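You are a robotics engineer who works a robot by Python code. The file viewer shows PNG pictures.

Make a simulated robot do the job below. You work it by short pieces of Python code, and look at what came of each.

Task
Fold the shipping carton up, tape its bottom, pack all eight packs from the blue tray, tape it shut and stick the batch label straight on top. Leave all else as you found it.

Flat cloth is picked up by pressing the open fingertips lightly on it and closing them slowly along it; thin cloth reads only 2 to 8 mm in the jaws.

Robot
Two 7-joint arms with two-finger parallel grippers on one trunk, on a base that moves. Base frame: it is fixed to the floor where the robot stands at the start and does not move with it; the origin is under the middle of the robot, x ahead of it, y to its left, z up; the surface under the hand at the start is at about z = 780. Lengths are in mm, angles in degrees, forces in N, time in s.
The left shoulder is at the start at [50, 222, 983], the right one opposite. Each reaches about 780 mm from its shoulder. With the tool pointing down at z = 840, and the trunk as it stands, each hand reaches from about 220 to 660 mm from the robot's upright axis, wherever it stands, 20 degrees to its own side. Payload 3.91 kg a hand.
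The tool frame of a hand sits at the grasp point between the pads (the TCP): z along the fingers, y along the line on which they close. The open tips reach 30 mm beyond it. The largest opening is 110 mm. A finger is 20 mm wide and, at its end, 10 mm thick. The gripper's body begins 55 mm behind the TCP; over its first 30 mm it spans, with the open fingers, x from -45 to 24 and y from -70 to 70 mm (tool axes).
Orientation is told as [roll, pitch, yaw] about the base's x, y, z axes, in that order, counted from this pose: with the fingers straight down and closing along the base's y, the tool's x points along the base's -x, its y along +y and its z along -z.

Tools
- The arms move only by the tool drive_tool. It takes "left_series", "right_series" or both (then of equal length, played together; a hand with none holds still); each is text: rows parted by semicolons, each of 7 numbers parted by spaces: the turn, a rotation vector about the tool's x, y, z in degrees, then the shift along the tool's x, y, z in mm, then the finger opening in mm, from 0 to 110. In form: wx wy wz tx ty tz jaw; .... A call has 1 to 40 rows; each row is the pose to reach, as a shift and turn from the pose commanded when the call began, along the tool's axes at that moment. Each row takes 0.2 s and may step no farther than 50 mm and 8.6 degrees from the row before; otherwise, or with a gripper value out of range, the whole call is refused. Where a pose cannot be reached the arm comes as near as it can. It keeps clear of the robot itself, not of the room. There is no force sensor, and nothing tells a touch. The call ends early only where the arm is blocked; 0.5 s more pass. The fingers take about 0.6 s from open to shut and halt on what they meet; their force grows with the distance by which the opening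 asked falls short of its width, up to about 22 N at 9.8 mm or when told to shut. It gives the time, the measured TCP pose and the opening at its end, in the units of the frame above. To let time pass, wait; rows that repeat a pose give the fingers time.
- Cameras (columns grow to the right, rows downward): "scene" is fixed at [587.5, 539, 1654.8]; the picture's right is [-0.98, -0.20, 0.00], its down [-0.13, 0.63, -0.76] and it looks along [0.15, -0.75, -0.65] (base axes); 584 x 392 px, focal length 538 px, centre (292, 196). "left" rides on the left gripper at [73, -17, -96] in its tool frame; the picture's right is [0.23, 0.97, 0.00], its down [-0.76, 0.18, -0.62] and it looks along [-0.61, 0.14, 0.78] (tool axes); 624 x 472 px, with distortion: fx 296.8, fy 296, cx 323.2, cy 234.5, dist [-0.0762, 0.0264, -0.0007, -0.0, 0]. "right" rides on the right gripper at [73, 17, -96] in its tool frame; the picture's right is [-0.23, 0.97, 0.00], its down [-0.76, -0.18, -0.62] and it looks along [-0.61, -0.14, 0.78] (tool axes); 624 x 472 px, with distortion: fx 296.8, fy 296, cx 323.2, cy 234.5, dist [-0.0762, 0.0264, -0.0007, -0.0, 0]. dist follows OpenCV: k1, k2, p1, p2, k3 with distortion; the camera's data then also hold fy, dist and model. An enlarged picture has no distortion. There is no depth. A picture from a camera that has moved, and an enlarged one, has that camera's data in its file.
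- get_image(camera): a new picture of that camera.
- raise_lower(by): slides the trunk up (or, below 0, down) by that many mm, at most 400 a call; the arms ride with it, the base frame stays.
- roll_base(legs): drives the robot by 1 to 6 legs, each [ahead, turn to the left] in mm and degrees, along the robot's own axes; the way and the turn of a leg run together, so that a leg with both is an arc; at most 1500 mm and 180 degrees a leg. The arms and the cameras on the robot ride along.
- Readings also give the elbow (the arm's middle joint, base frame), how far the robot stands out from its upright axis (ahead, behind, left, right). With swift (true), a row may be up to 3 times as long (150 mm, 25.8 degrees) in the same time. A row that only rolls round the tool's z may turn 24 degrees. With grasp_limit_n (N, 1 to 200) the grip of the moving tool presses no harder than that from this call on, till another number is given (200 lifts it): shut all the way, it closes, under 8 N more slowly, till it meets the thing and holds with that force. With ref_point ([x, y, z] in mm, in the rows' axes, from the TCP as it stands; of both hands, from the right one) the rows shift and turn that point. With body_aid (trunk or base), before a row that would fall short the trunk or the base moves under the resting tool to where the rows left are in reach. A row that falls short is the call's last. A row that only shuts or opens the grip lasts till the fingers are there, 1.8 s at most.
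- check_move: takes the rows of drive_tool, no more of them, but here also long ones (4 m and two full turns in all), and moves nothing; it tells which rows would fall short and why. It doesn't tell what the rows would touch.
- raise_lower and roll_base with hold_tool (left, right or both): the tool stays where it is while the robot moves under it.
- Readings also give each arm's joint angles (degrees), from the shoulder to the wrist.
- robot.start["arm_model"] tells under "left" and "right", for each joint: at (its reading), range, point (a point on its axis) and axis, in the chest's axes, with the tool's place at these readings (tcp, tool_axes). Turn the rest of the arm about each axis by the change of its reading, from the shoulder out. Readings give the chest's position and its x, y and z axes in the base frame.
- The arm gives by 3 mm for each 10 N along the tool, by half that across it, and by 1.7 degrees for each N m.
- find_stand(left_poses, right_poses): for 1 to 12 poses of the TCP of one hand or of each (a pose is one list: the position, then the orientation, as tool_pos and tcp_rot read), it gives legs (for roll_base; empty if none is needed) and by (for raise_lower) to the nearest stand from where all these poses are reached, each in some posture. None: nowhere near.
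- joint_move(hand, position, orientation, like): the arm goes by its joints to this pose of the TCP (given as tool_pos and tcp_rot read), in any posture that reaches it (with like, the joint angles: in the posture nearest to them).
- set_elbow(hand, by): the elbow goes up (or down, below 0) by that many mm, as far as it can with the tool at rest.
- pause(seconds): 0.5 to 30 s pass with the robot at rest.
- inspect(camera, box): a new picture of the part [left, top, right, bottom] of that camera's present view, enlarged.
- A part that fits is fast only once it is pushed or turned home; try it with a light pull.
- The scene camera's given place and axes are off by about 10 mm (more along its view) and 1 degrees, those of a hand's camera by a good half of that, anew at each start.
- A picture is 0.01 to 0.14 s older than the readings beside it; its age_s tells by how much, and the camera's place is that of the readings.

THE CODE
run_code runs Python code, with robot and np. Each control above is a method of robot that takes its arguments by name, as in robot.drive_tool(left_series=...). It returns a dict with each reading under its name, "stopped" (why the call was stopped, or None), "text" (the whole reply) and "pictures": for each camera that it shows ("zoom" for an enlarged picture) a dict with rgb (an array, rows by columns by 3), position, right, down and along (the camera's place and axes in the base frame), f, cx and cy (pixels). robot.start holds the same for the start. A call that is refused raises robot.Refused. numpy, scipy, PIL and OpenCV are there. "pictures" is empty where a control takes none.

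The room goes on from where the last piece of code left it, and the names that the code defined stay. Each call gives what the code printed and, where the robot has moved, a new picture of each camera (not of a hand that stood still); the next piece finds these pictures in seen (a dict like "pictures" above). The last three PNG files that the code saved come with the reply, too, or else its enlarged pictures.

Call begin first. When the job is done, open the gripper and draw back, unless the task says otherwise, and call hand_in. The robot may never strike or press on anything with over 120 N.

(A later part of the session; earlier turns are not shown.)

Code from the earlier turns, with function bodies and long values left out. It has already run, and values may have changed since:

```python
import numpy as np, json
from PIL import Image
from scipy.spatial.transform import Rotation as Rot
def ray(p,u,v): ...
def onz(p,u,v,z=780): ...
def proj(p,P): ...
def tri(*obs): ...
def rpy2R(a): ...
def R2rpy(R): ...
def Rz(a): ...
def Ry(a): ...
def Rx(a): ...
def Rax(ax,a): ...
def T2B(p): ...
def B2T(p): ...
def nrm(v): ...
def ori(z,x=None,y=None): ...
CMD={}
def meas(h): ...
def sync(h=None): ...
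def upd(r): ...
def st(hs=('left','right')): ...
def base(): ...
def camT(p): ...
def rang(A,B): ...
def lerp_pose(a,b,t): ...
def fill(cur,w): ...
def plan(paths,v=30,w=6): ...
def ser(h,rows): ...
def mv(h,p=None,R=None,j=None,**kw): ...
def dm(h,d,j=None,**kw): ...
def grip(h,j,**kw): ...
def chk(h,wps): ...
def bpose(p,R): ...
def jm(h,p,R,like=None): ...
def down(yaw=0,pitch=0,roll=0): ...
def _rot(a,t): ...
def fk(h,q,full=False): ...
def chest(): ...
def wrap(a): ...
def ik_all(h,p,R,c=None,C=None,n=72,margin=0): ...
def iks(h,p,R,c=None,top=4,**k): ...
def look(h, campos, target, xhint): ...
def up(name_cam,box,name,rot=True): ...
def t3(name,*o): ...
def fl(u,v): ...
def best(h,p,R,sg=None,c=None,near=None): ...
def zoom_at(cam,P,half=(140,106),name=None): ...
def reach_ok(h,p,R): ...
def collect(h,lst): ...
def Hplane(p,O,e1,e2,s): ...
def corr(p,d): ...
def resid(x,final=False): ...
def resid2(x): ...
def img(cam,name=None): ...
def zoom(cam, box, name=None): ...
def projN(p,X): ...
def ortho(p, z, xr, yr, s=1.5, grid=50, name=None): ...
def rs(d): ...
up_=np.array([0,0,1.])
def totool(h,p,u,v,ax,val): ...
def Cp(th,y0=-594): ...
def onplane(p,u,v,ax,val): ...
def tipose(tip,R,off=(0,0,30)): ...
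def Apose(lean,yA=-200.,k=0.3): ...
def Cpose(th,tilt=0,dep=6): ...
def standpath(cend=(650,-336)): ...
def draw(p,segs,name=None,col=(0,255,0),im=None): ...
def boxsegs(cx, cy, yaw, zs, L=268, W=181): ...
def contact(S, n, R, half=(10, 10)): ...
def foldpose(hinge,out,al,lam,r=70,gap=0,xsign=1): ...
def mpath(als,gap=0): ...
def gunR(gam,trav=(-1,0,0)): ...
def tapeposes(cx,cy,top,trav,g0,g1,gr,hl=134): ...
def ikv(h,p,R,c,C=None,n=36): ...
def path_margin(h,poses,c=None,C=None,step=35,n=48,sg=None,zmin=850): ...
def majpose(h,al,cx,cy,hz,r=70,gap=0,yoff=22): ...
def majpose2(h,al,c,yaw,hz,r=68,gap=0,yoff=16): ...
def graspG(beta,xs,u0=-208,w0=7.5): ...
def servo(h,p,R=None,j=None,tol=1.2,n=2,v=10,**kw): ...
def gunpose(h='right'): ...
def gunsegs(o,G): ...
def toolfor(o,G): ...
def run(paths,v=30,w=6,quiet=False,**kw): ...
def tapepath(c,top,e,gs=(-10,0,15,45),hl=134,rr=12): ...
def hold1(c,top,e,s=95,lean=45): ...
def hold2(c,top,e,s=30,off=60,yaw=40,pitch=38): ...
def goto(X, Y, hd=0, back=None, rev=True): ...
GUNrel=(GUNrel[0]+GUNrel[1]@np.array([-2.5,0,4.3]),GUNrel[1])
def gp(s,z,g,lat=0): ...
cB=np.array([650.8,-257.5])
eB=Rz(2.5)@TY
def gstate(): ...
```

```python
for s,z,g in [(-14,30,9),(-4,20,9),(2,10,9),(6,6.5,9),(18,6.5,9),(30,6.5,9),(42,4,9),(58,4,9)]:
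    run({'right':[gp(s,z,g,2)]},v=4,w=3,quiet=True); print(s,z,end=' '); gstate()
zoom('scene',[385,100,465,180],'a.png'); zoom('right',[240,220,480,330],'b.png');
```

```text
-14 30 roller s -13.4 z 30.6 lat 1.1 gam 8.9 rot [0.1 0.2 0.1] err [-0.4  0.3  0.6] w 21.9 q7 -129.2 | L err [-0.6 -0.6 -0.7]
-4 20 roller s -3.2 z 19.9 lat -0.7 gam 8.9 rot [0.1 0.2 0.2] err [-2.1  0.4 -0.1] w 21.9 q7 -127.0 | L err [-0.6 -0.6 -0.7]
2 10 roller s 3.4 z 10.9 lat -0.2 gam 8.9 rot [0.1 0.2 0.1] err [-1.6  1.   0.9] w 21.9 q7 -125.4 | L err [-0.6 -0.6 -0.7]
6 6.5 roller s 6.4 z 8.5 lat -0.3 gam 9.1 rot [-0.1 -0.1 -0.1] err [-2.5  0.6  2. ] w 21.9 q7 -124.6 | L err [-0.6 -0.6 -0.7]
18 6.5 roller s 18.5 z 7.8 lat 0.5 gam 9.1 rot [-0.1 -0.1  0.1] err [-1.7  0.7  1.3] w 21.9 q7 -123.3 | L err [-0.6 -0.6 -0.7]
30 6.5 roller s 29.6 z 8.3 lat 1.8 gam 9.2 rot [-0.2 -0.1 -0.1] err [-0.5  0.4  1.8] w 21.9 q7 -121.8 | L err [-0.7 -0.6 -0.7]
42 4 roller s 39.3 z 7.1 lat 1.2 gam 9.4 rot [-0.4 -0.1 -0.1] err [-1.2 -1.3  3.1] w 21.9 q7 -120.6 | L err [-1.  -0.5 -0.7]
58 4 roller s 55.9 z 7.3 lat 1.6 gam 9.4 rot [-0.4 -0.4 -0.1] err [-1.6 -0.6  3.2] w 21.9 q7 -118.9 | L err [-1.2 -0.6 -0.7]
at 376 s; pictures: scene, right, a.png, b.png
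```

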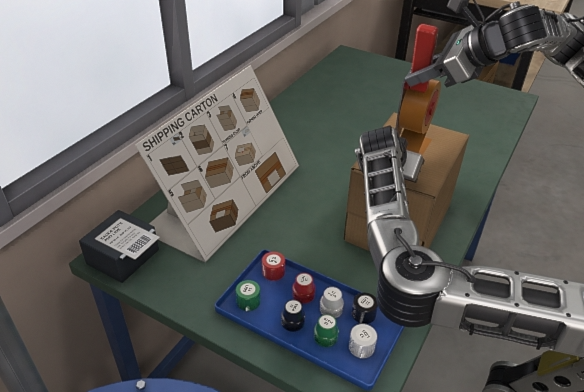

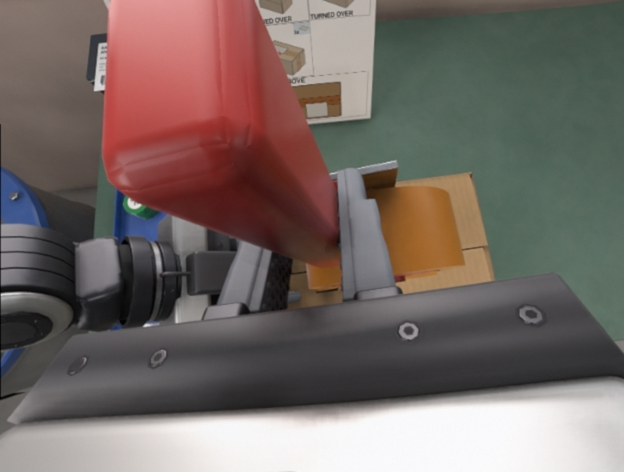

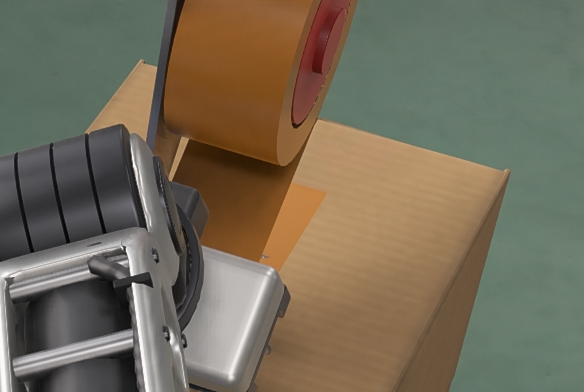

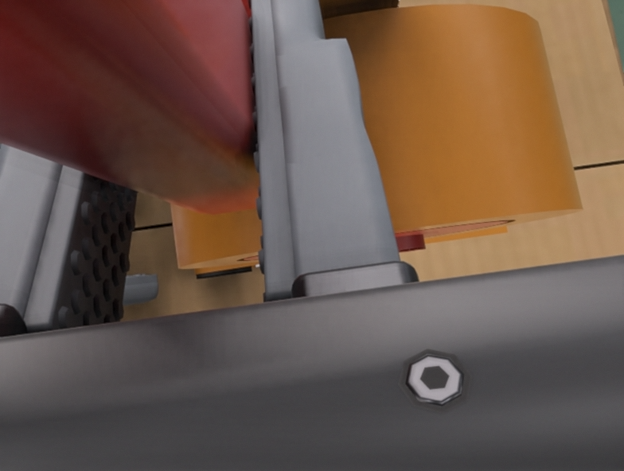

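```python
def hold2(c,top,e,s=40,off=62,yaw=0,pitch=27):
    n=np.cross(e,up_); hz=Rz(-yaw)@n; p=np.radians(pitch); R=ori(hz*np.cos(p)-up_*np.sin(p),x=-hz*np.sin(p)-up_*np.cos(p))
    return contact(np.array([c[0],c[1],top])+e*s-n*off,-up_,R,(10,0)),R
H2=hold2(cB,995,eB); p0,R0l=CMD['left']
mid=lerp_pose((p0,R0l,0),(H2[0],H2[1],0),0.5)[1]
wp=[(p0+[0,8,14],R0l,38),(p0+[-20,45,50],R0l,38),([540,-110,1075],mid,70),(H2[0]+[-40,10,45],H2[1],100),(H2[0]+[0,0,15],H2[1],100)]
print(H2); m,q=path_margin('left',wp+[H2],step=60); print(m,np.round(q))
chk('left',wp+[H2]);
```

```text
(array([ 560.4, -221.4, 1017.5]), array([[-0.5, -0. ,  0.9],
       [-0. ,  1. ,  0. ],
       [-0.9, -0. , -0.5]]))
-1.0 [[  81.   19.  -73.   83.  101.  -63.  -30.]
 [  53.   -6.  -16.   91.   57. -111.  -34.]
 [ 161.   -6. -143.  132.    4.  -24.  165.]
 [  98.  -18.  -94.  102. -140.  114.  -67.]
 [  98.  -19. -101.   95.   40. -104.  114.]
 [  45.  -22.  -71.   94.  -26. -110.   64.]]
every row is in reach
at 376 s; pictures: scene
```

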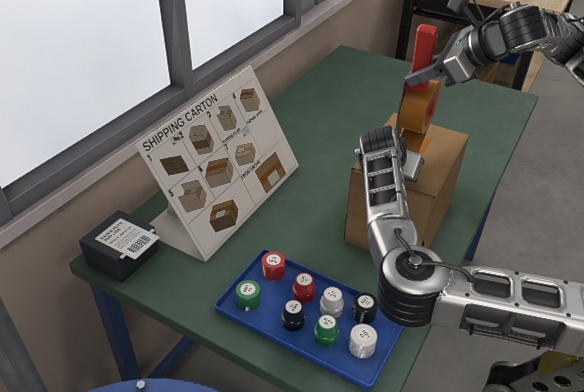

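```python
H2=hold2(cB,995,eB,s=70,off=63,yaw=25,pitch=30)
mid=lerp_pose((p0,R0l,0),(H2[0],H2[1],0),0.5)[1]
wp=[(p0+[0,8,14],R0l,38),(p0+[-20,45,50],R0l,38),([555,-100,1075],mid,50),(H2[0]+[-30,15,45],H2[1],60),(H2[0]+[0,0,15],H2[1],60)]
rows=plan({'left':wp+[H2]},v=40,w=12)['left']; m,q=path_margin('left',rows,step=35); print(m,np.round(q[[0,-1]]))
if 'every' in chk('left',wp+[H2])['text']: run({'left':wp},v=12,w=4)
gstate(); zoom('scene',[330,60,500,240],'a.png');
```

```text
14.610988584244677 [[ 91.  21. -88.  83. 114. -53. -33.]
 [ 77.   5. -88. 117.  19. -92.  83.]]
every row is in reach
left p [ 560.5 -180.8 1032.9] err [-0.3 -0.4 -0.8] aerr 0.4 z [0.8, -0.33, -0.5] x [-0.46, 0.19, -0.87] w 59.9 q [91, 4, -96, 117, 28, -87, 96] elb [496, 153, 1156]
roller s 56.2 z 7.3 lat 1.6 gam 9.3 rot [-0.3 -0.3 -0.2] err [-1.4 -0.7  3.2] w 21.9 q7 -118.4 | L err [-0.3 -0.4 -0.8]
at 382 s; pictures: scene, left, a.png
```

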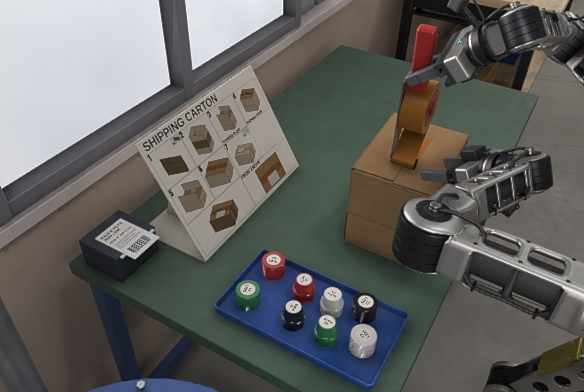

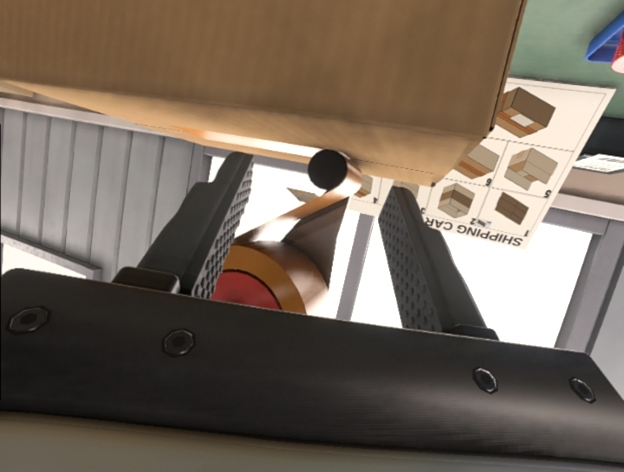

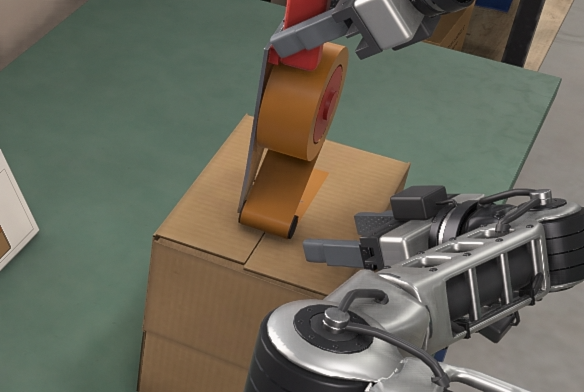

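```python
zl=zoom('left',[265,125,385,225],'a.png'); draw(zl,gunsegs(*gunpose()),'b.png')
o=ikv('left',H2[0],H2[1],*chest(),n=72)
for q,m,e in sorted(zip(*o),key=lambda x:x[2][2]):
    if q[5]<0: print(round(m),np.round(q).astype(int),np.round(e).astype(int))
```

```text
2 [ 17 -21 -50 117 -26 -87  18] [296  33 895]
5 [ 21 -18 -51 117 -23 -89  22] [313  46 896]
8 [ 24 -15 -53 117 -21 -91  26] [329  58 899]
10 [ 28 -13 -55 117 -18 -92  30] [346  70 903]
12 [ 31 -11 -57 117 -15 -93  34] [362  81 910]
15 [ 35  -8 -59 117 -12 -95  38] [378  92 918]
17 [ 38  -6 -61 117 -10 -95  42] [393 103 927]
19 [ 42  -4 -64 117  -7 -96  47] [408 112 939]
19 [ 46  -3 -66 117  -4 -96  51] [421 121 951]
19 [ 50  -1 -69 117  -1 -96  55] [434 129 966]
19 [ 54   0 -72 117   2 -96  60] [447 136 981]
19 [ 58   2 -74 117   5 -96  64] [458 142 997]
19 [ 62   3 -77 117   8 -96  68] [ 468  147 1015]
20 [ 66   4 -80 117  11 -95  73] [ 476  152 1033]
21 [ 70   4 -83 117  14 -94  77] [ 484  155 1053]
22 [ 74   5 -86 117  17 -93  81] [ 490  156 1072]
24 [ 78   5 -89 117  20 -91  85] [ 495  157 1093]
25 [ 83   5 -92 117  22 -90  89] [ 498  157 1113]
27 [ 87   4 -95 117  25 -88  93] [ 500  156 1134]
27 [ 91   4 -98 117  27 -86  97] [ 501  153 1154]
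26 [  95    3 -101  117   29  -84  101] [ 500  149 1175]
25 [  99    2 -104  117   31  -82  105] [ 498  145 1195]
24 [ 103    1 -107  117   33  -80  108] [ 494  139 1215]
23 [ 107    0 -110  117   35  -77  112] [ 489  133 1234]
21 [ 111   -2 -113  117   37  -75  116] [ 482  125 1252]
19 [ 115   -4 -115  117   38  -72  119] [ 475  116 1269]
18 [ 119   -5 -118  117   39  -70  123] [ 466  107 1286]
16 [ 122   -7 -120  117   41  -67  126] [ 455   97 1301]
13 [ 126  -10 -122  117   42  -64  130] [ 444   87 1315]
11 [ 130  -12 -124  117   43  -61  133] [ 432   75 1327]
9 [ 133  -14 -126  117   43  -58  137] [ 418   64 1338]
6 [ 137  -17 -128  117   44  -55  141] [ 404   52 1348]
4 [ 140  -19 -130  117   44  -52  145] [ 390   39 1355]
1 [ 143  -22 -131  117   44  -49  149] [ 374   26 1361]
at 382 s; pictures: a.png, b.png
```

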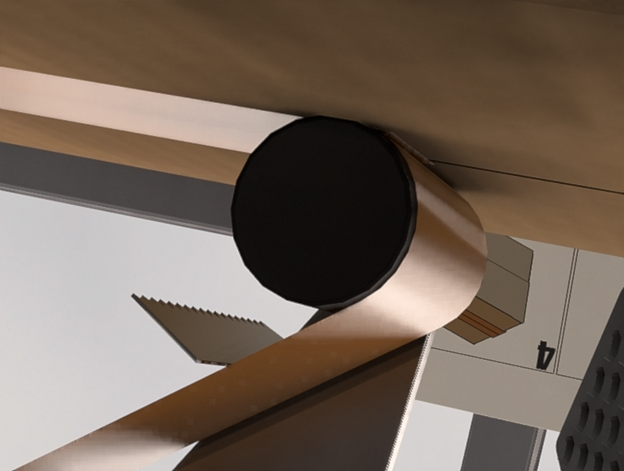

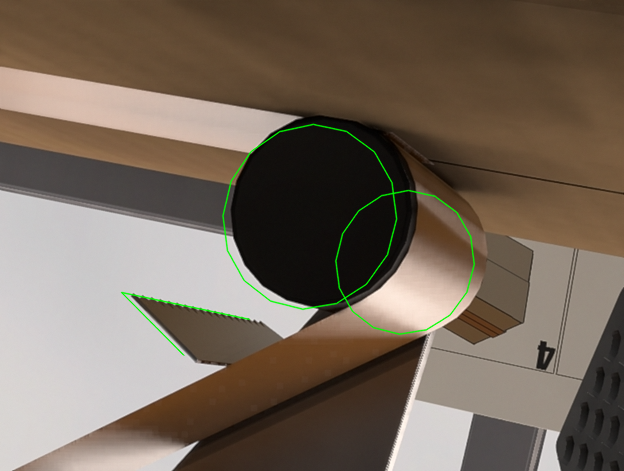

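```python
GUNrel=(GUNrel[0]+GUNrel[1]@np.array([0.3,-1.5,0]),GUNrel[1])
cB=np.array([651.0,-263.]); top=993
r=upd(robot.set_elbow(hand='left',by=-185)); st('left')
mv('left',H2[0]+[0,0,2],v=5); mv('left',H2[0]+[0,0,-4],v=3)
gstate()
END=[(80,8,9),(100,8,12),(120,8,16),(133,8,20),(141,5,22),(150,-2,25),(160,-15,30),(162,-40,38),(160,-60,45)]
chk('right',[gp(s,z,g,1) for s,z,g in END]);
```

```text
left p [ 558.8 -180.8 1032.7] err [-2.  -0.5 -1. ] aerr 0.1 z [0.8, -0.33, -0.5] x [-0.46, 0.19, -0.87] w 59.9 q [51, -2, -68, 117, 1, -98, 55] elb [439, 121, 971]
left p [ 561.1 -180.6 1019.5] err [ 0.3 -0.3 -1.2] aerr 0.1 z [0.8, -0.33, -0.5] x [-0.46, 0.19, -0.87] w 59.9 q [50, -1, -69, 117, 0, -96, 55] elb [435, 128, 967]
left p [ 560.5 -181.4 1016.8] err [-0.3 -1.1  2.1] aerr 0.7 z [0.8, -0.34, -0.49] x [-0.45, 0.19, -0.87] w 59.9 q [50, 0, -69, 117, -1, -96, 56] elb [435, 129, 965]
roller s 63.5 z 10.7 lat 2.1 gam 9.3 rot [-0.2 -0.5 -0.1] err [-1.7 -0.5  3.2] w 21.9 q7 -118.4 | L err [-0.3 -1.1  2.1]
every row is in reach
at 386 s; pictures: scene, left
```

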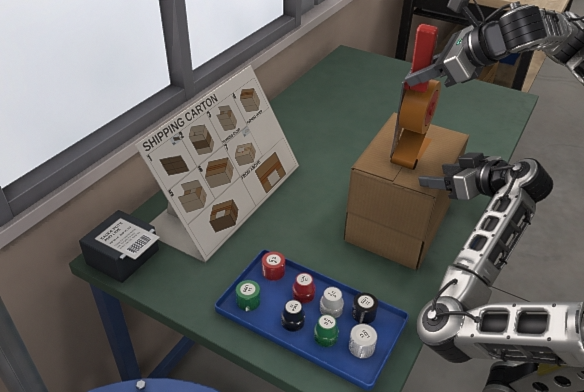

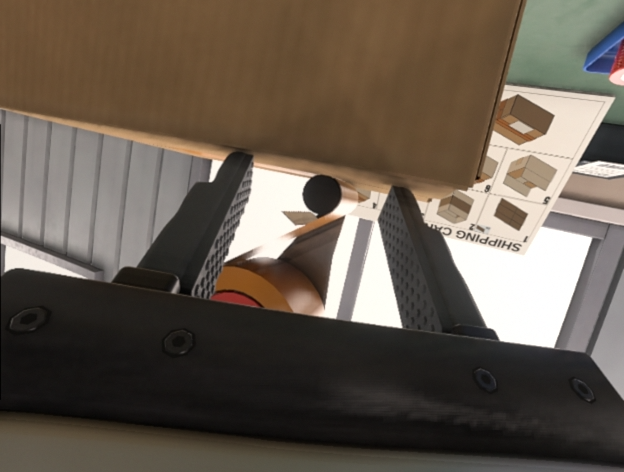

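```python
for s,z,g in [(80,8,9),(100,8,12),(120,8.5,16),(133,8.5,20)]:
    run({'right':[gp(s,z,g,1)]},v=5,w=3,quiet=True); print(s,z,end=' '); gstate()
for G in (45,50,55,60):
    print(G,end=' '); chk('right',[gp(s,z,g,1) for s,z,g in [(134,10,30),(136,10,G),(146,-5,G),(146,-30,G),(146,-55,G)]])
zoom('scene',[330,100,450,240],'a.png');
```

```text
80 8 roller s 79.1 z 11.8 lat 0.8 gam 9.4 rot [-0.3 -0.3 -0.1] err [-1.4  0.3  3.8] w 21.9 q7 -116.9 | L err [-0.4 -1.1  2. ]
100 8 roller s 99.0 z 11.9 lat -0.3 gam 12.4 rot [-0.4 -0.1 -0. ] err [-1.7  0.4  3.8] w 21.9 q7 -115.7 | L err [-0.3 -1.   2. ]
120 8.5 roller s 119.4 z 11.0 lat -1.0 gam 16.4 rot [-0.4 -0.1 -0. ] err [-2.5  0.6  2.3] w 21.9 q7 -113.4 | L err [-0.3 -1.   2. ]
133 8.5 roller s 132.2 z 11.6 lat -1.9 gam 20.5 rot [-0.5  0.1 -0.1] err [-2.3  0.9  2.8] w 21.9 q7 -112.5 | L err [-0.1 -0.9  2. ]
45 every row is in reach
50 every row is in reach
55 every row is in reach
60 right hand would fall short: row 2, 3, 4, 5 (row 2: the arm would meet the robot's body; short by 18.0 mm and 5.0 degrees; no clear posture reaches the last pose from here; it does with the tool turned by [12.0, 7.0, 6.0] degrees about the base axes; with body_aid the robot looks for a place from which the rows are in reach)
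at 392 s; pictures: scene, right, a.png
```

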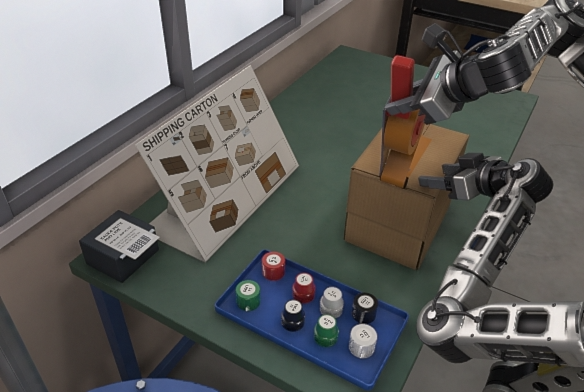

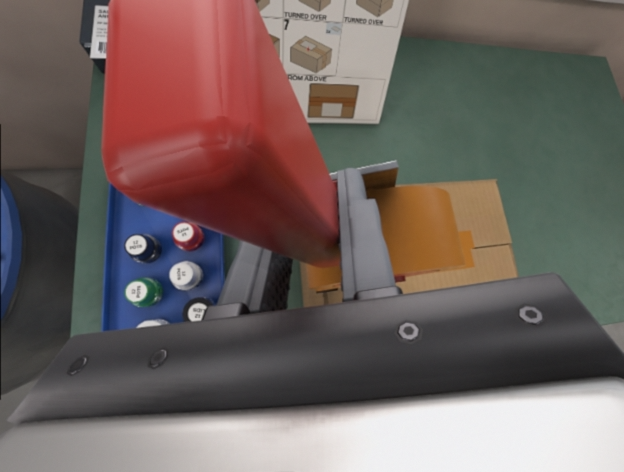

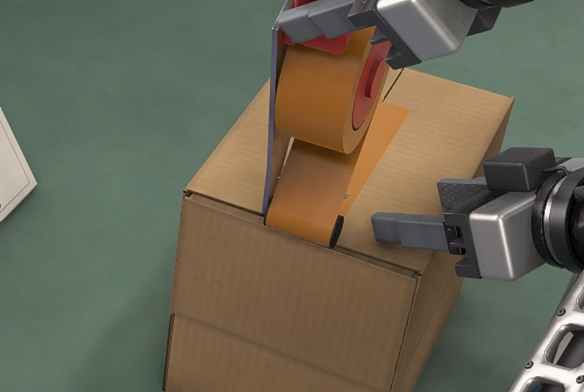

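```python
for s,z,g in [(133,9,35),(133,9,52),(138,6,52),(141,0,52),(142,-8,52),(142,-20,52),(142,-35,52),(142,-50,52)]:
    run({'right':[gp(s,z,g,2)]},v=4,w=2.5,quiet=True); print(s,z,end=' '); gstate()
st('right'); zoom('scene',[330,100,450,240],'a.png'); zoom('left',[380,60,560,240],'b.png');
```

```text
133 9 roller s 135.1 z 7.9 lat -0.8 gam 34.2 rot [ 0.8  0.2 -0. ] err [-2.3 -0.8  0.3] w 22.0 q7 -115.8 | L err [ 0.1 -0.9  2. ]
133 9 roller s 135.4 z 6.7 lat 0.4 gam 51.5 rot [ 0.5 -0.  -0.2] err [-1.3  1.  -1.1] w 22.0 q7 -124.7 | L err [ 0.2 -1.   2. ]
138 6 roller s 138.8 z 5.7 lat 1.1 gam 51.8 rot [ 0.2  0.1 -0.2] err [-0.4  0.4  0.1] w 22.0 q7 -125.1 | L err [ 0.2 -1.1  2. ]
141 0 roller s 142.3 z 0.8 lat 0.8 gam 51.9 rot [ 0.1 -0.  -0.2] err [-0.8  1.   1. ] w 22.0 q7 -124.8 | L err [ 0.2 -1.1  2. ]
142 -8 roller s 142.1 z -8.1 lat -0.9 gam 51.8 rot [ 0.2  0.1 -0.2] err [-2.4 -0.4  0.3] w 22.0 q7 -124.0 | L err [ 0.2 -1.1  2. ]
142 -20 roller s 142.7 z -20.7 lat 0.3 gam 51.8 rot [ 0.2  0.1 -0.2] err [-1.2  0.3 -0.3] w 22.0 q7 -122.6 | L err [ 0.2 -1.   2. ]
142 -35 roller s 143.9 z -33.4 lat 0.7 gam 51.8 rot [ 0.2  0.1 -0.2] err [-0.9  1.4  2. ] w 22.0 q7 -120.8 | L err [ 0.2 -1.   2. ]
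142 -50 roller s 143.6 z -49.3 lat -0.8 gam 51.8 rot [ 0.2  0.1 -0.2] err [-2.3  1.1  1.1] w 22.0 q7 -119.2 | L err [ 0.2 -1.   2. ]
right p [ 634.5   21.2 1097.7] err [-2.3  1.1  1.1] aerr 0.2 z [0.78, -0.48, -0.4] x [0.62, 0.63, 0.47] w 22.0 q [116, -23, -111, 73, 66, -104, -119] elb [447, -160, 1262]
at 405 s; pictures: scene, right, a.png, b.png
```

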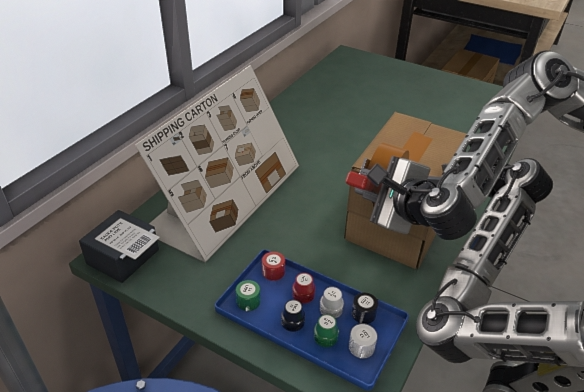

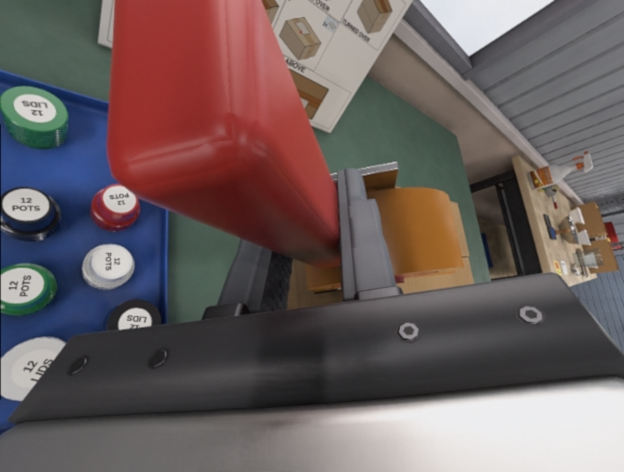

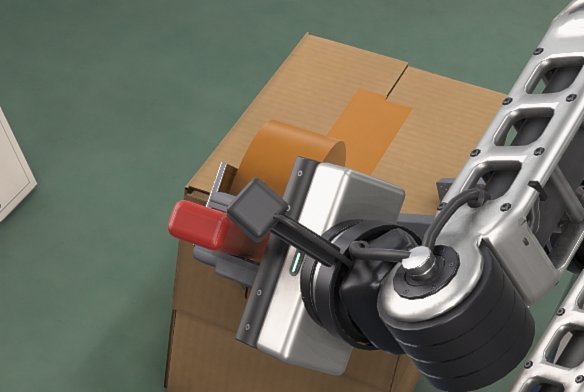

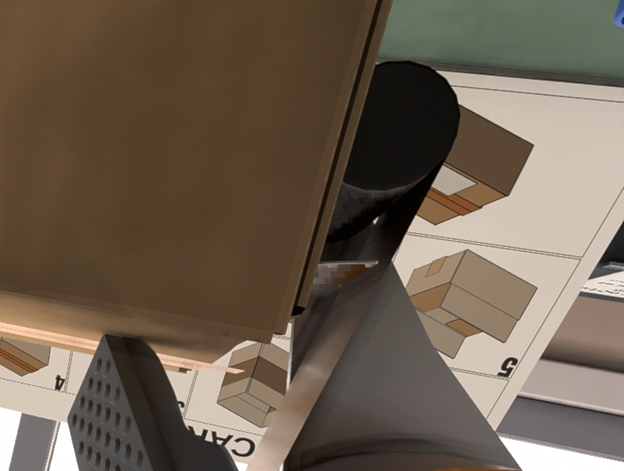

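```python
for s in (139,136,133):
    run({'right':[gp(s,-50,52,2)]},v=4,w=2.5,quiet=True); print(s,end=' '); gstate()
    if np.degrees(Rot.from_matrix(meas('right')[1]@CMD['right'][1].T).as_rotvec())[0]>1.0: break
zl=zoom('left',[400,50,580,230],'b.png'); draw(zl,gunsegs(*gunpose())+boxsegs(cB[0],cB[1],92.5,[872,993]),'c.png'); zoom('right',[260,230,480,330],'a.png');
```

```text
139 roller s 141.6 z -50.1 lat 0.1 gam 51.6 rot [ 0.4  0.  -0.2] err [-1.5  1.4  0.9] w 22.0 q7 -118.8 | L err [ 0.2 -1.1  2. ]
136 roller s 139.5 z -51.3 lat -0.2 gam 51.3 rot [ 0.7  0.2 -0.1] err [-1.6  1.6  0.4] w 22.0 q7 -118.3 | L err [ 0.9 -0.   0.5]
133 roller s 137.8 z -51.3 lat 0.5 gam 51.3 rot [ 0.7  0.2 -0. ] err [-1.2  2.9  0.4] w 22.1 q7 -117.9 | L err [ 0.9 -0.2  0.5]
at 406 s; pictures: scene, right, b.png, c.png, a.png
```

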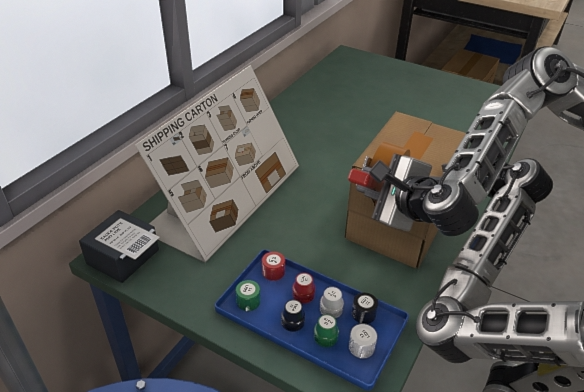

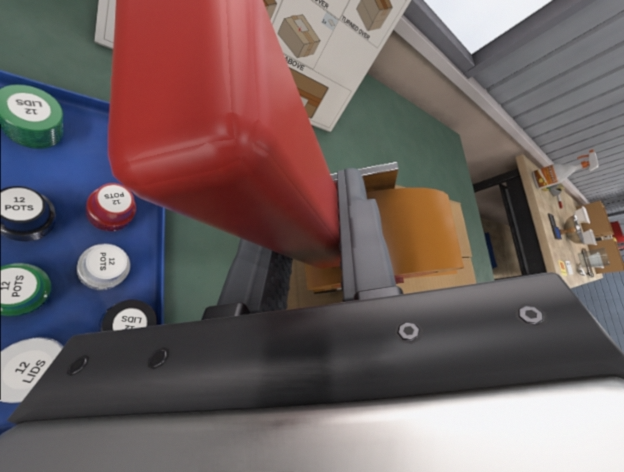

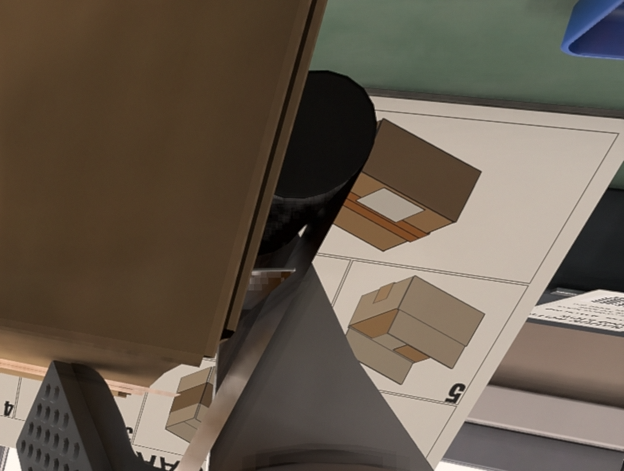

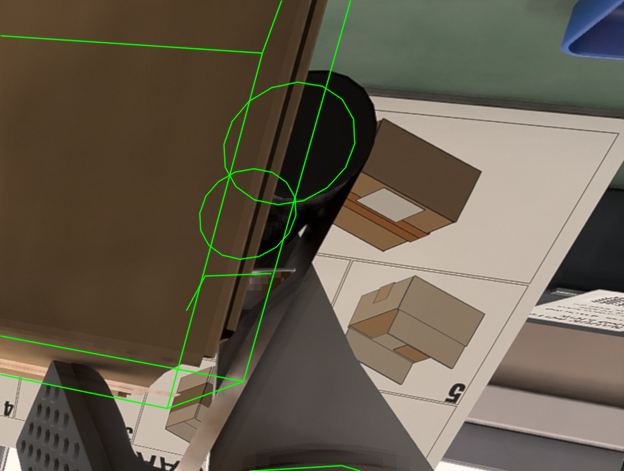

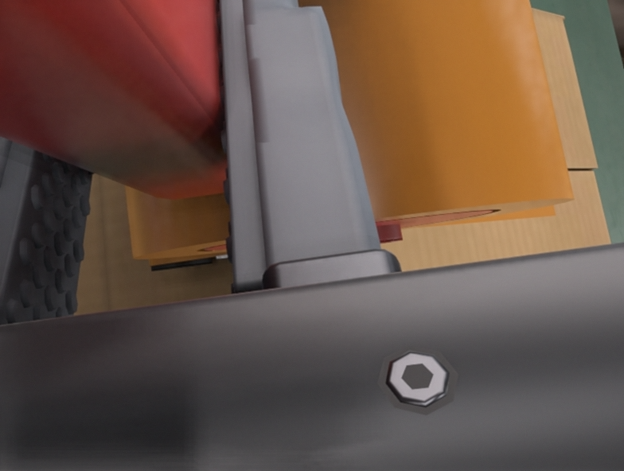

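```python
for s,z,g in [(135,-58,52),(135,-68,52),(135,-68,46),(136,-68,41),(137,-68,37)]:
    run({'right':[gp(s,z,g,2)]},v=4,w=2.5,quiet=True); print(s,z,g,end=' '); gstate()
zl=zoom('left',[400,30,580,210],'b.png'); zoom('scene',[330,100,450,240],'a.png');
```

```text
135 -58 52 roller s 137.4 z -58.2 lat 0.9 gam 51.5 rot [ 0.5 -0.  -0.2] err [-0.9  1.   1. ] w 22.1 q7 -117.5 | L err [ 0.9 -0.   0.5]
135 -68 52 roller s 137.4 z -69.3 lat 0.2 gam 51.5 rot [ 0.5  0.1 -0.1] err [-1.4  1.  -0.1] w 22.1 q7 -116.5 | L err [ 1.  -0.1  0.5]
135 -68 46 roller s 137.5 z -69.4 lat 0.8 gam 45.5 rot [0.5 0.1 0.2] err [-1.5  0.9 -0.3] w 22.1 q7 -112.6 | L err [ 0.9 -0.2  0.5]
136 -68 41 roller s 138.0 z -66.9 lat -0.4 gam 40.9 rot [ 0.1  0.2 -0.1] err [-1.6  1.6  1.3] w 22.1 q7 -109.8 | L err [ 0.9 -0.   0.5]
137 -68 37 roller s 137.3 z -67.1 lat -0.7 gam 37.1 rot [-0.1  0.   0. ] err [-2.7  0.6  0.6] w 22.1 q7 -107.8 | L err [ 0.8 -0.1  0.5]
at 412 s; pictures: scene, right, b.png, a.png
```

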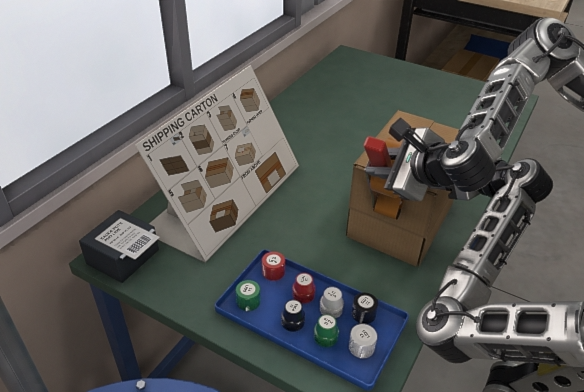

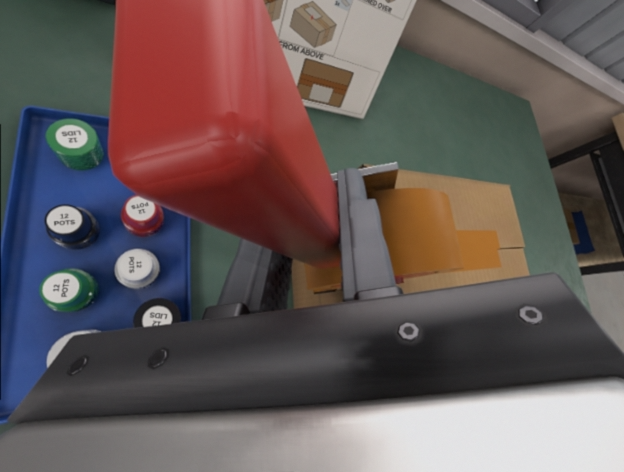

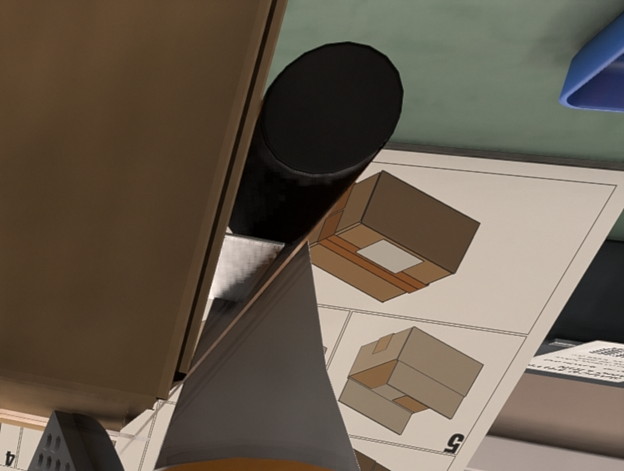

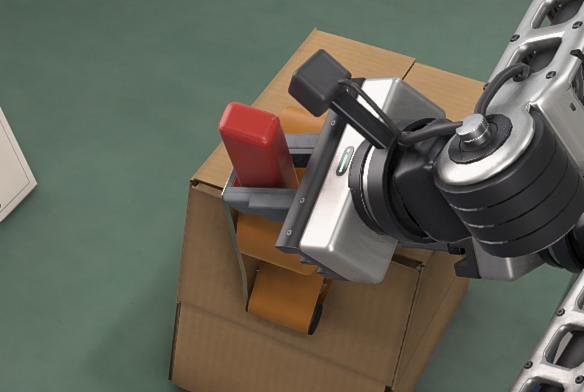

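```python
for s,z,g in [(147,-68,37),(158,-68,37)]:
    run({'right':[gp(s,z,g,2)]},v=4,w=2.5,quiet=True); print(s,z,g,end=' '); gstate()
zl=zoom('left',[440,20,620,200],'b.png'); zoom('scene',[350,170,420,240],'a.png');
```

```text
147 -68 37 roller s 147.5 z -66.8 lat -0.1 gam 37.0 rot [-0.   0.2 -0. ] err [-1.3  0.4  1.2] w 21.7 q7 -108.3 | L err [ 0.9 -0.3  0.5]
158 -68 37 roller s 157.6 z -66.9 lat 0.1 gam 37.0 rot [-0.   0.2  0.1] err [-1.3 -0.5  1.1] w 21.7 q7 -108.7 | L err [ 0.9 -0.3  0.5]
at 415 s; pictures: scene, right, b.png, a.png
```

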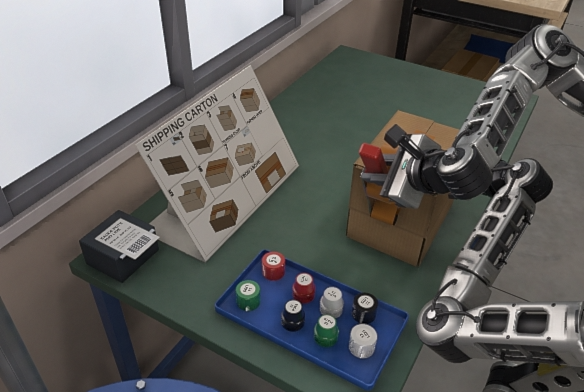

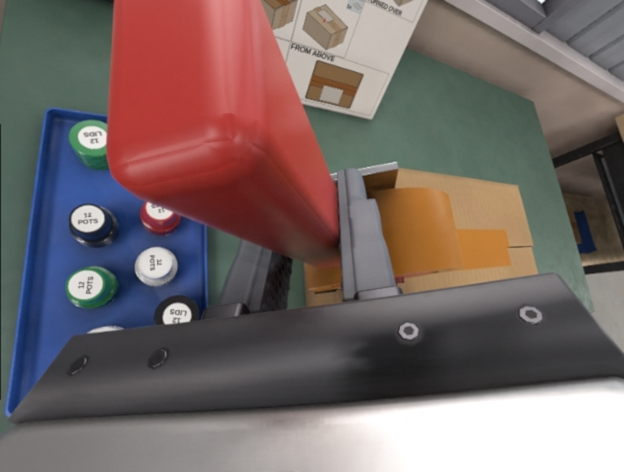

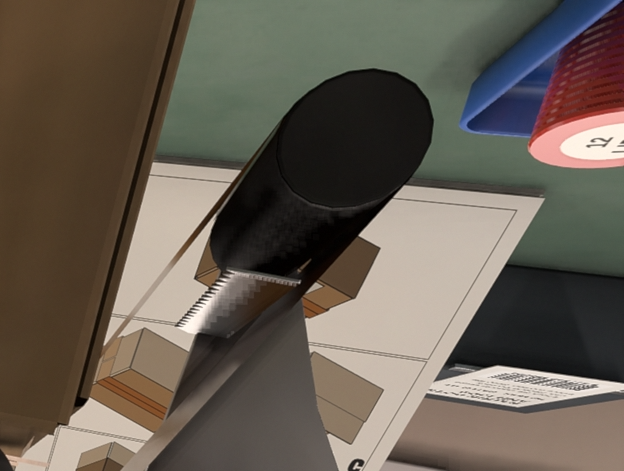

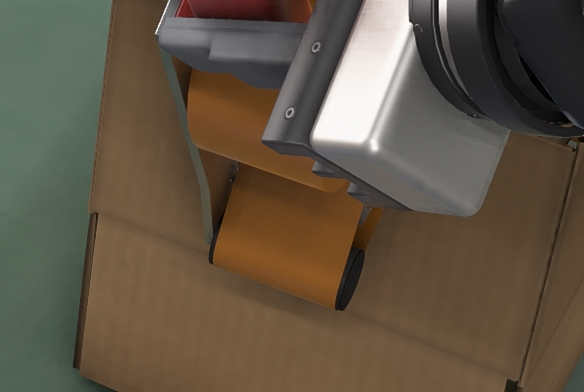

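```python
sb=zoom('scene',[330,100,450,240],'a.png')
a,b,c,d=onz(sb,191,182,991),onz(sb,421,266,991),onz(sb,316,29,993),onz(sb,415,64,993); print(a,b,c,d)
def g2(u,v,g): g=np.radians(g); return np.array([-(u*np.sin(g)+v*np.cos(g)),-u*np.cos(g)+v*np.sin(g)])  # (s,z) offset from the roller centre
Emid=(a+b)/2; sE=(Emid-[cB[0],cB[1],top])@eB; print('edge s',sE,'lat',(Emid-[cB[0],cB[1],top])@np.cross(eB,up_))
def cutgeo(s,z,g,E):
    o=np.array([s,z]); T=o+g2(-10.1,26,g); H=o+g2(-105.3,60.8,g); d=E-o; L=np.sqrt(d@d-144)
    el=np.degrees(np.arctan2(d[1],-d[0])+np.arcsin(12/np.linalg.norm(d))); e2=np.degrees(np.arctan2((E-T)[1],-(E-T)[0]))
    rollclear=(np.linalg.norm(H-E) if H[0]>E[0] else H[1]-E[1])-55
    return dict(span=round(L,1),delta=round(el-46.7-g,1),wrap=round(e2-46.7-g,1),tail=round(np.linalg.norm(E-T),1),roll=round(rollclear,1),tipgap=round(T[0]-E[0],1))
E=np.array([sE,-1.])
for s,z,g in [(158,-67,37),(150,-67,30),(148,-67,25),(150,-64,20),(160,-58,10),(170,-50,0),(150,-66,25),(145,-68,30),(180,-42,-10),(190,-30,-20)]: print(s,z,g,cutgeo(s,z,g,E))
```

```text
[ 739.1 -145.5  991. ] [ 555.9 -141.7  991. ] [ 744.  -404.3  993. ] [ 650.7 -395.5  993. ]
edge s 119.46585011617391 lat 1.7151936711442155
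158 -67 37 {'span': np.float64(75.5), 'delta': np.float64(-14.9), 'wrap': np.float64(-23.1), 'tail': np.float64(48.5), 'roll': np.float64(21.4), 'tipgap': np.float64(23.8)}
150 -67 30 {'span': np.float64(71.7), 'delta': np.float64(-2.0), 'wrap': np.float64(-3.2), 'tail': np.float64(46.1), 'roll': np.float64(8.4), 'tipgap': np.float64(13.1)}
148 -67 25 {'span': np.float64(70.9), 'delta': np.float64(4.5), 'wrap': np.float64(6.9), 'tail': np.float64(46.8), 'roll': np.float64(3.0), 'tipgap': np.float64(9.2)}
150 -64 20 {'span': np.float64(69.0), 'delta': np.float64(7.3), 'wrap': np.float64(11.2), 'tail': np.float64(45.6), 'roll': np.float64(2.5), 'tipgap': np.float64(9.6)}
160 -58 10 {'span': np.float64(68.9), 'delta': np.float64(7.8), 'wrap': np.float64(11.9), 'tail': np.float64(45.7), 'roll': np.float64(2.3), 'tipgap': np.float64(16.7)}
170 -50 0 {'span': np.float64(69.4), 'delta': np.float64(7.2), 'wrap': np.float64(11.1), 'tail': np.float64(46.0), 'roll': np.float64(1.3), 'tipgap': np.float64(24.5)}
150 -66 25 {'span': np.float64(70.8), 'delta': np.float64(2.8), 'wrap': np.float64(4.2), 'tail': np.float64(46.2), 'roll': np.float64(4.6), 'tipgap': np.float64(11.2)}
145 -68 30 {'span': np.float64(70.7), 'delta': np.float64(2.1), 'wrap': np.float64(3.2), 'tail': np.float64(46.0), 'roll': np.float64(5.3), 'tipgap': np.float64(8.1)}
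180 -42 -10 {'span': np.float64(72.1), 'delta': np.float64(6.9), 'wrap': np.float64(10.3), 'tail': np.float64(48.6), 'roll': np.float64(-2.9), 'tipgap': np.float64(33.2)}
190 -30 -20 {'span': np.float64(75.3), 'delta': np.float64(4.7), 'wrap': np.float64(7.0), 'tail': np.float64(51.2), 'roll': np.float64(-5.8), 'tipgap': np.float64(42.6)}
at 415 s; pictures: a.png
```

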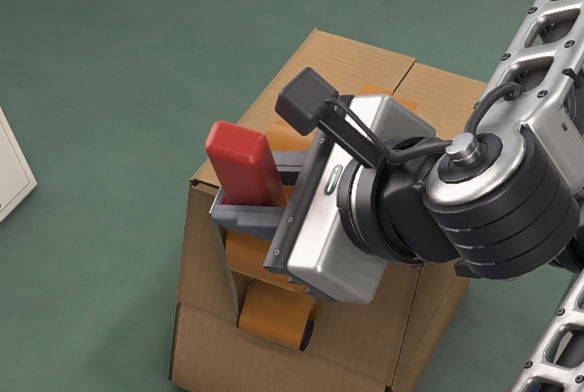

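```python
dm('left',[0,0,-3],v=3)
ims=[]
for s,z,g in [(153,-69,30),(152,-68,24),(153,-66,19),(157,-63,13)]:
    run({'right':[gp(s,z,g,2)]},v=4,w=2.5,quiet=True); print(s,z,g,cutgeo(s,z,g,E)['wrap'],cutgeo(s,z,g,E)['roll'],end=' '); gstate()
    ims.append(zoom('left',[420,20,620,220])['rgb'])
Image.fromarray(np.vstack([np.hstack(ims[:2]),np.hstack(ims[2:])])).save('a.png')
```

```text
left p [ 562.1 -180.4 1015. ] err [ 1.3 -0.   3.3] aerr 1.2 z [0.81, -0.34, -0.48] x [-0.45, 0.18, -0.88] w 59.9 q [49, 0, -70, 117, -2, -95, 56] elb [433, 134, 966]
153 -69 30 -5.9 8.2 roller s 152.4 z -67.5 lat -1.2 gam 30.3 rot [-0.3  0.3  0. ] err [-2.2  0.3  1.1] w 21.7 q7 -105.0 | L err [ 1.1 -0.2  3.2]
152 -68 24 4.0 2.5 roller s 156.6 z -67.1 lat -0.2 gam 23.4 rot [ 0.6 -0.  -0.1] err [-2.3  2.3  1.5] w 21.7 q7 -101.6 | L err [0.9 0.2 3.2]
153 -66 19 9.7 0.3 roller s 159.8 z -61.3 lat 1.4 gam 18.3 rot [ 0.7 -0.3 -0.1] err [-1.8  4.3  5. ] w 21.9 q7 -99.9 | L err [0.7 0.3 3.2]
157 -63 13 12.9 -0.7 roller s 165.5 z -57.6 lat 1.6 gam 12.1 rot [ 0.9 -0.2 -0.2] err [-1.4  5.1  5.6] w 21.9 q7 -97.7 | L err [-1.5  0.1  4.3]
at 422 s; pictures: scene, right, a.png
```

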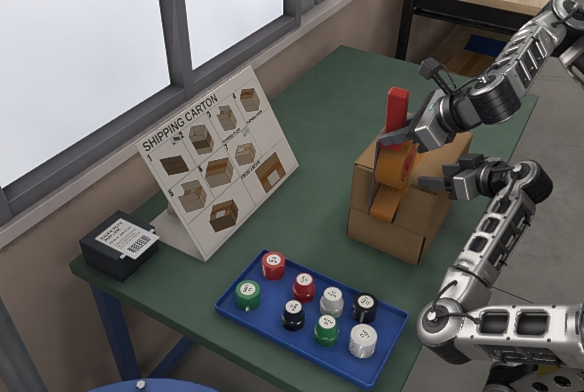

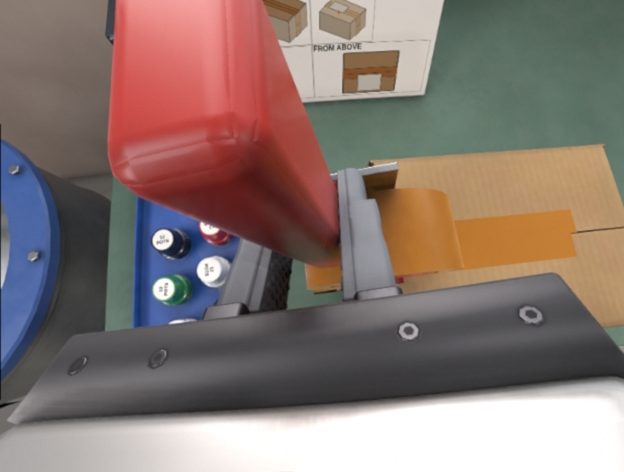

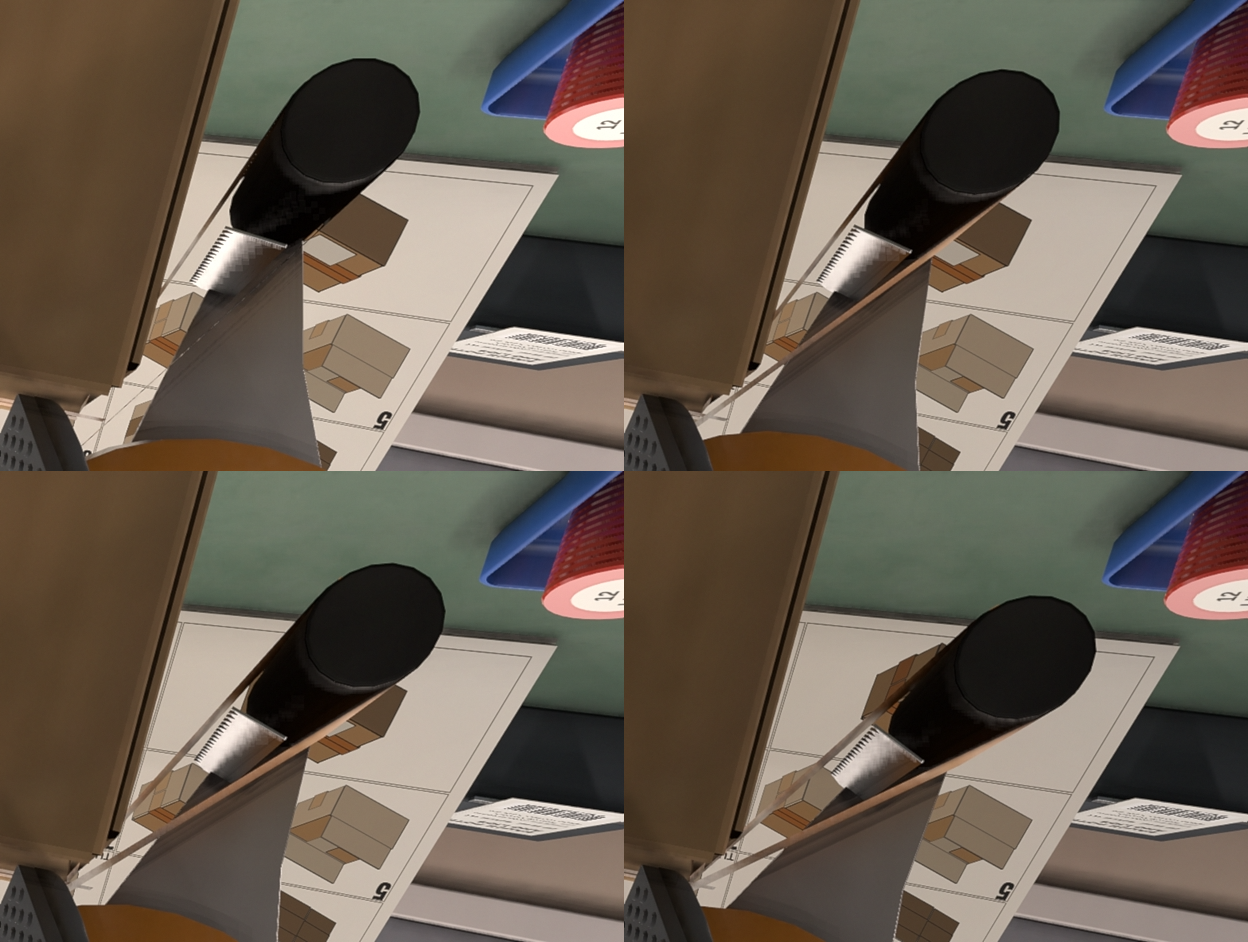

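```python
ims=[]
for s,z,g in [(166,-55,18),(160,-45,25),(155,-35,25)]:
    run({'right':[gp(s,z,g,2)]},v=4,w=2.5,quiet=True); print(s,z,g,cutgeo(s,z,g,E),end=' '); gstate()
    zl=zoom('left',[420,20,620,220]); ims.append(zl['rgb'])
ims.append(draw(zl,gunsegs(*gunpose())))
Image.fromarray(np.vstack([np.hstack(ims[:2]),np.hstack(ims[2:])])).save('a.png')
sb=zoom('scene',[330,100,450,240],'b.png')
```

```text
166 -55 18 {'span': np.float64(70.3), 'delta': np.float64(-5.8), 'wrap': np.float64(-9.1), 'tail': np.float64(44.1), 'roll': np.float64(13.3), 'tipgap': np.float64(24.9)} roller s 164.8 z -53.6 lat -0.6 gam 18.3 rot [-0.3  0.2 -0.2] err [-1.6 -0.2  1.3] w 21.8 q7 -101.0 | L err [ 0.3 -0.   5.6]
160 -45 25 {'span': np.float64(58.6), 'delta': np.float64(-12.8), 'wrap': np.float64(-23.4), 'tail': np.float64(31.9), 'roll': np.float64(27.7), 'tipgap': np.float64(21.2)} roller s 162.4 z -44.2 lat -0.3 gam 25.0 rot [-0.   0.3 -0.2] err [-1.2  2.4  0.8] w 21.8 q7 -105.3 | L err [0.2 0.  5.6]
155 -35 25 {'span': np.float64(47.7), 'delta': np.float64(-13.8), 'wrap': np.float64(-31.2), 'tail': np.float64(21.3), 'roll': np.float64(35.6), 'tipgap': np.float64(16.2)} roller s 157.0 z -36.2 lat -0.8 gam 25.0 rot [-0.   0.4 -0.3] err [-1.3  2.  -1.2] w 21.8 q7 -106.4 | L err [ 0.2 -0.2  5.6]
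at 426 s; pictures: scene, right, a.png, b.png
```

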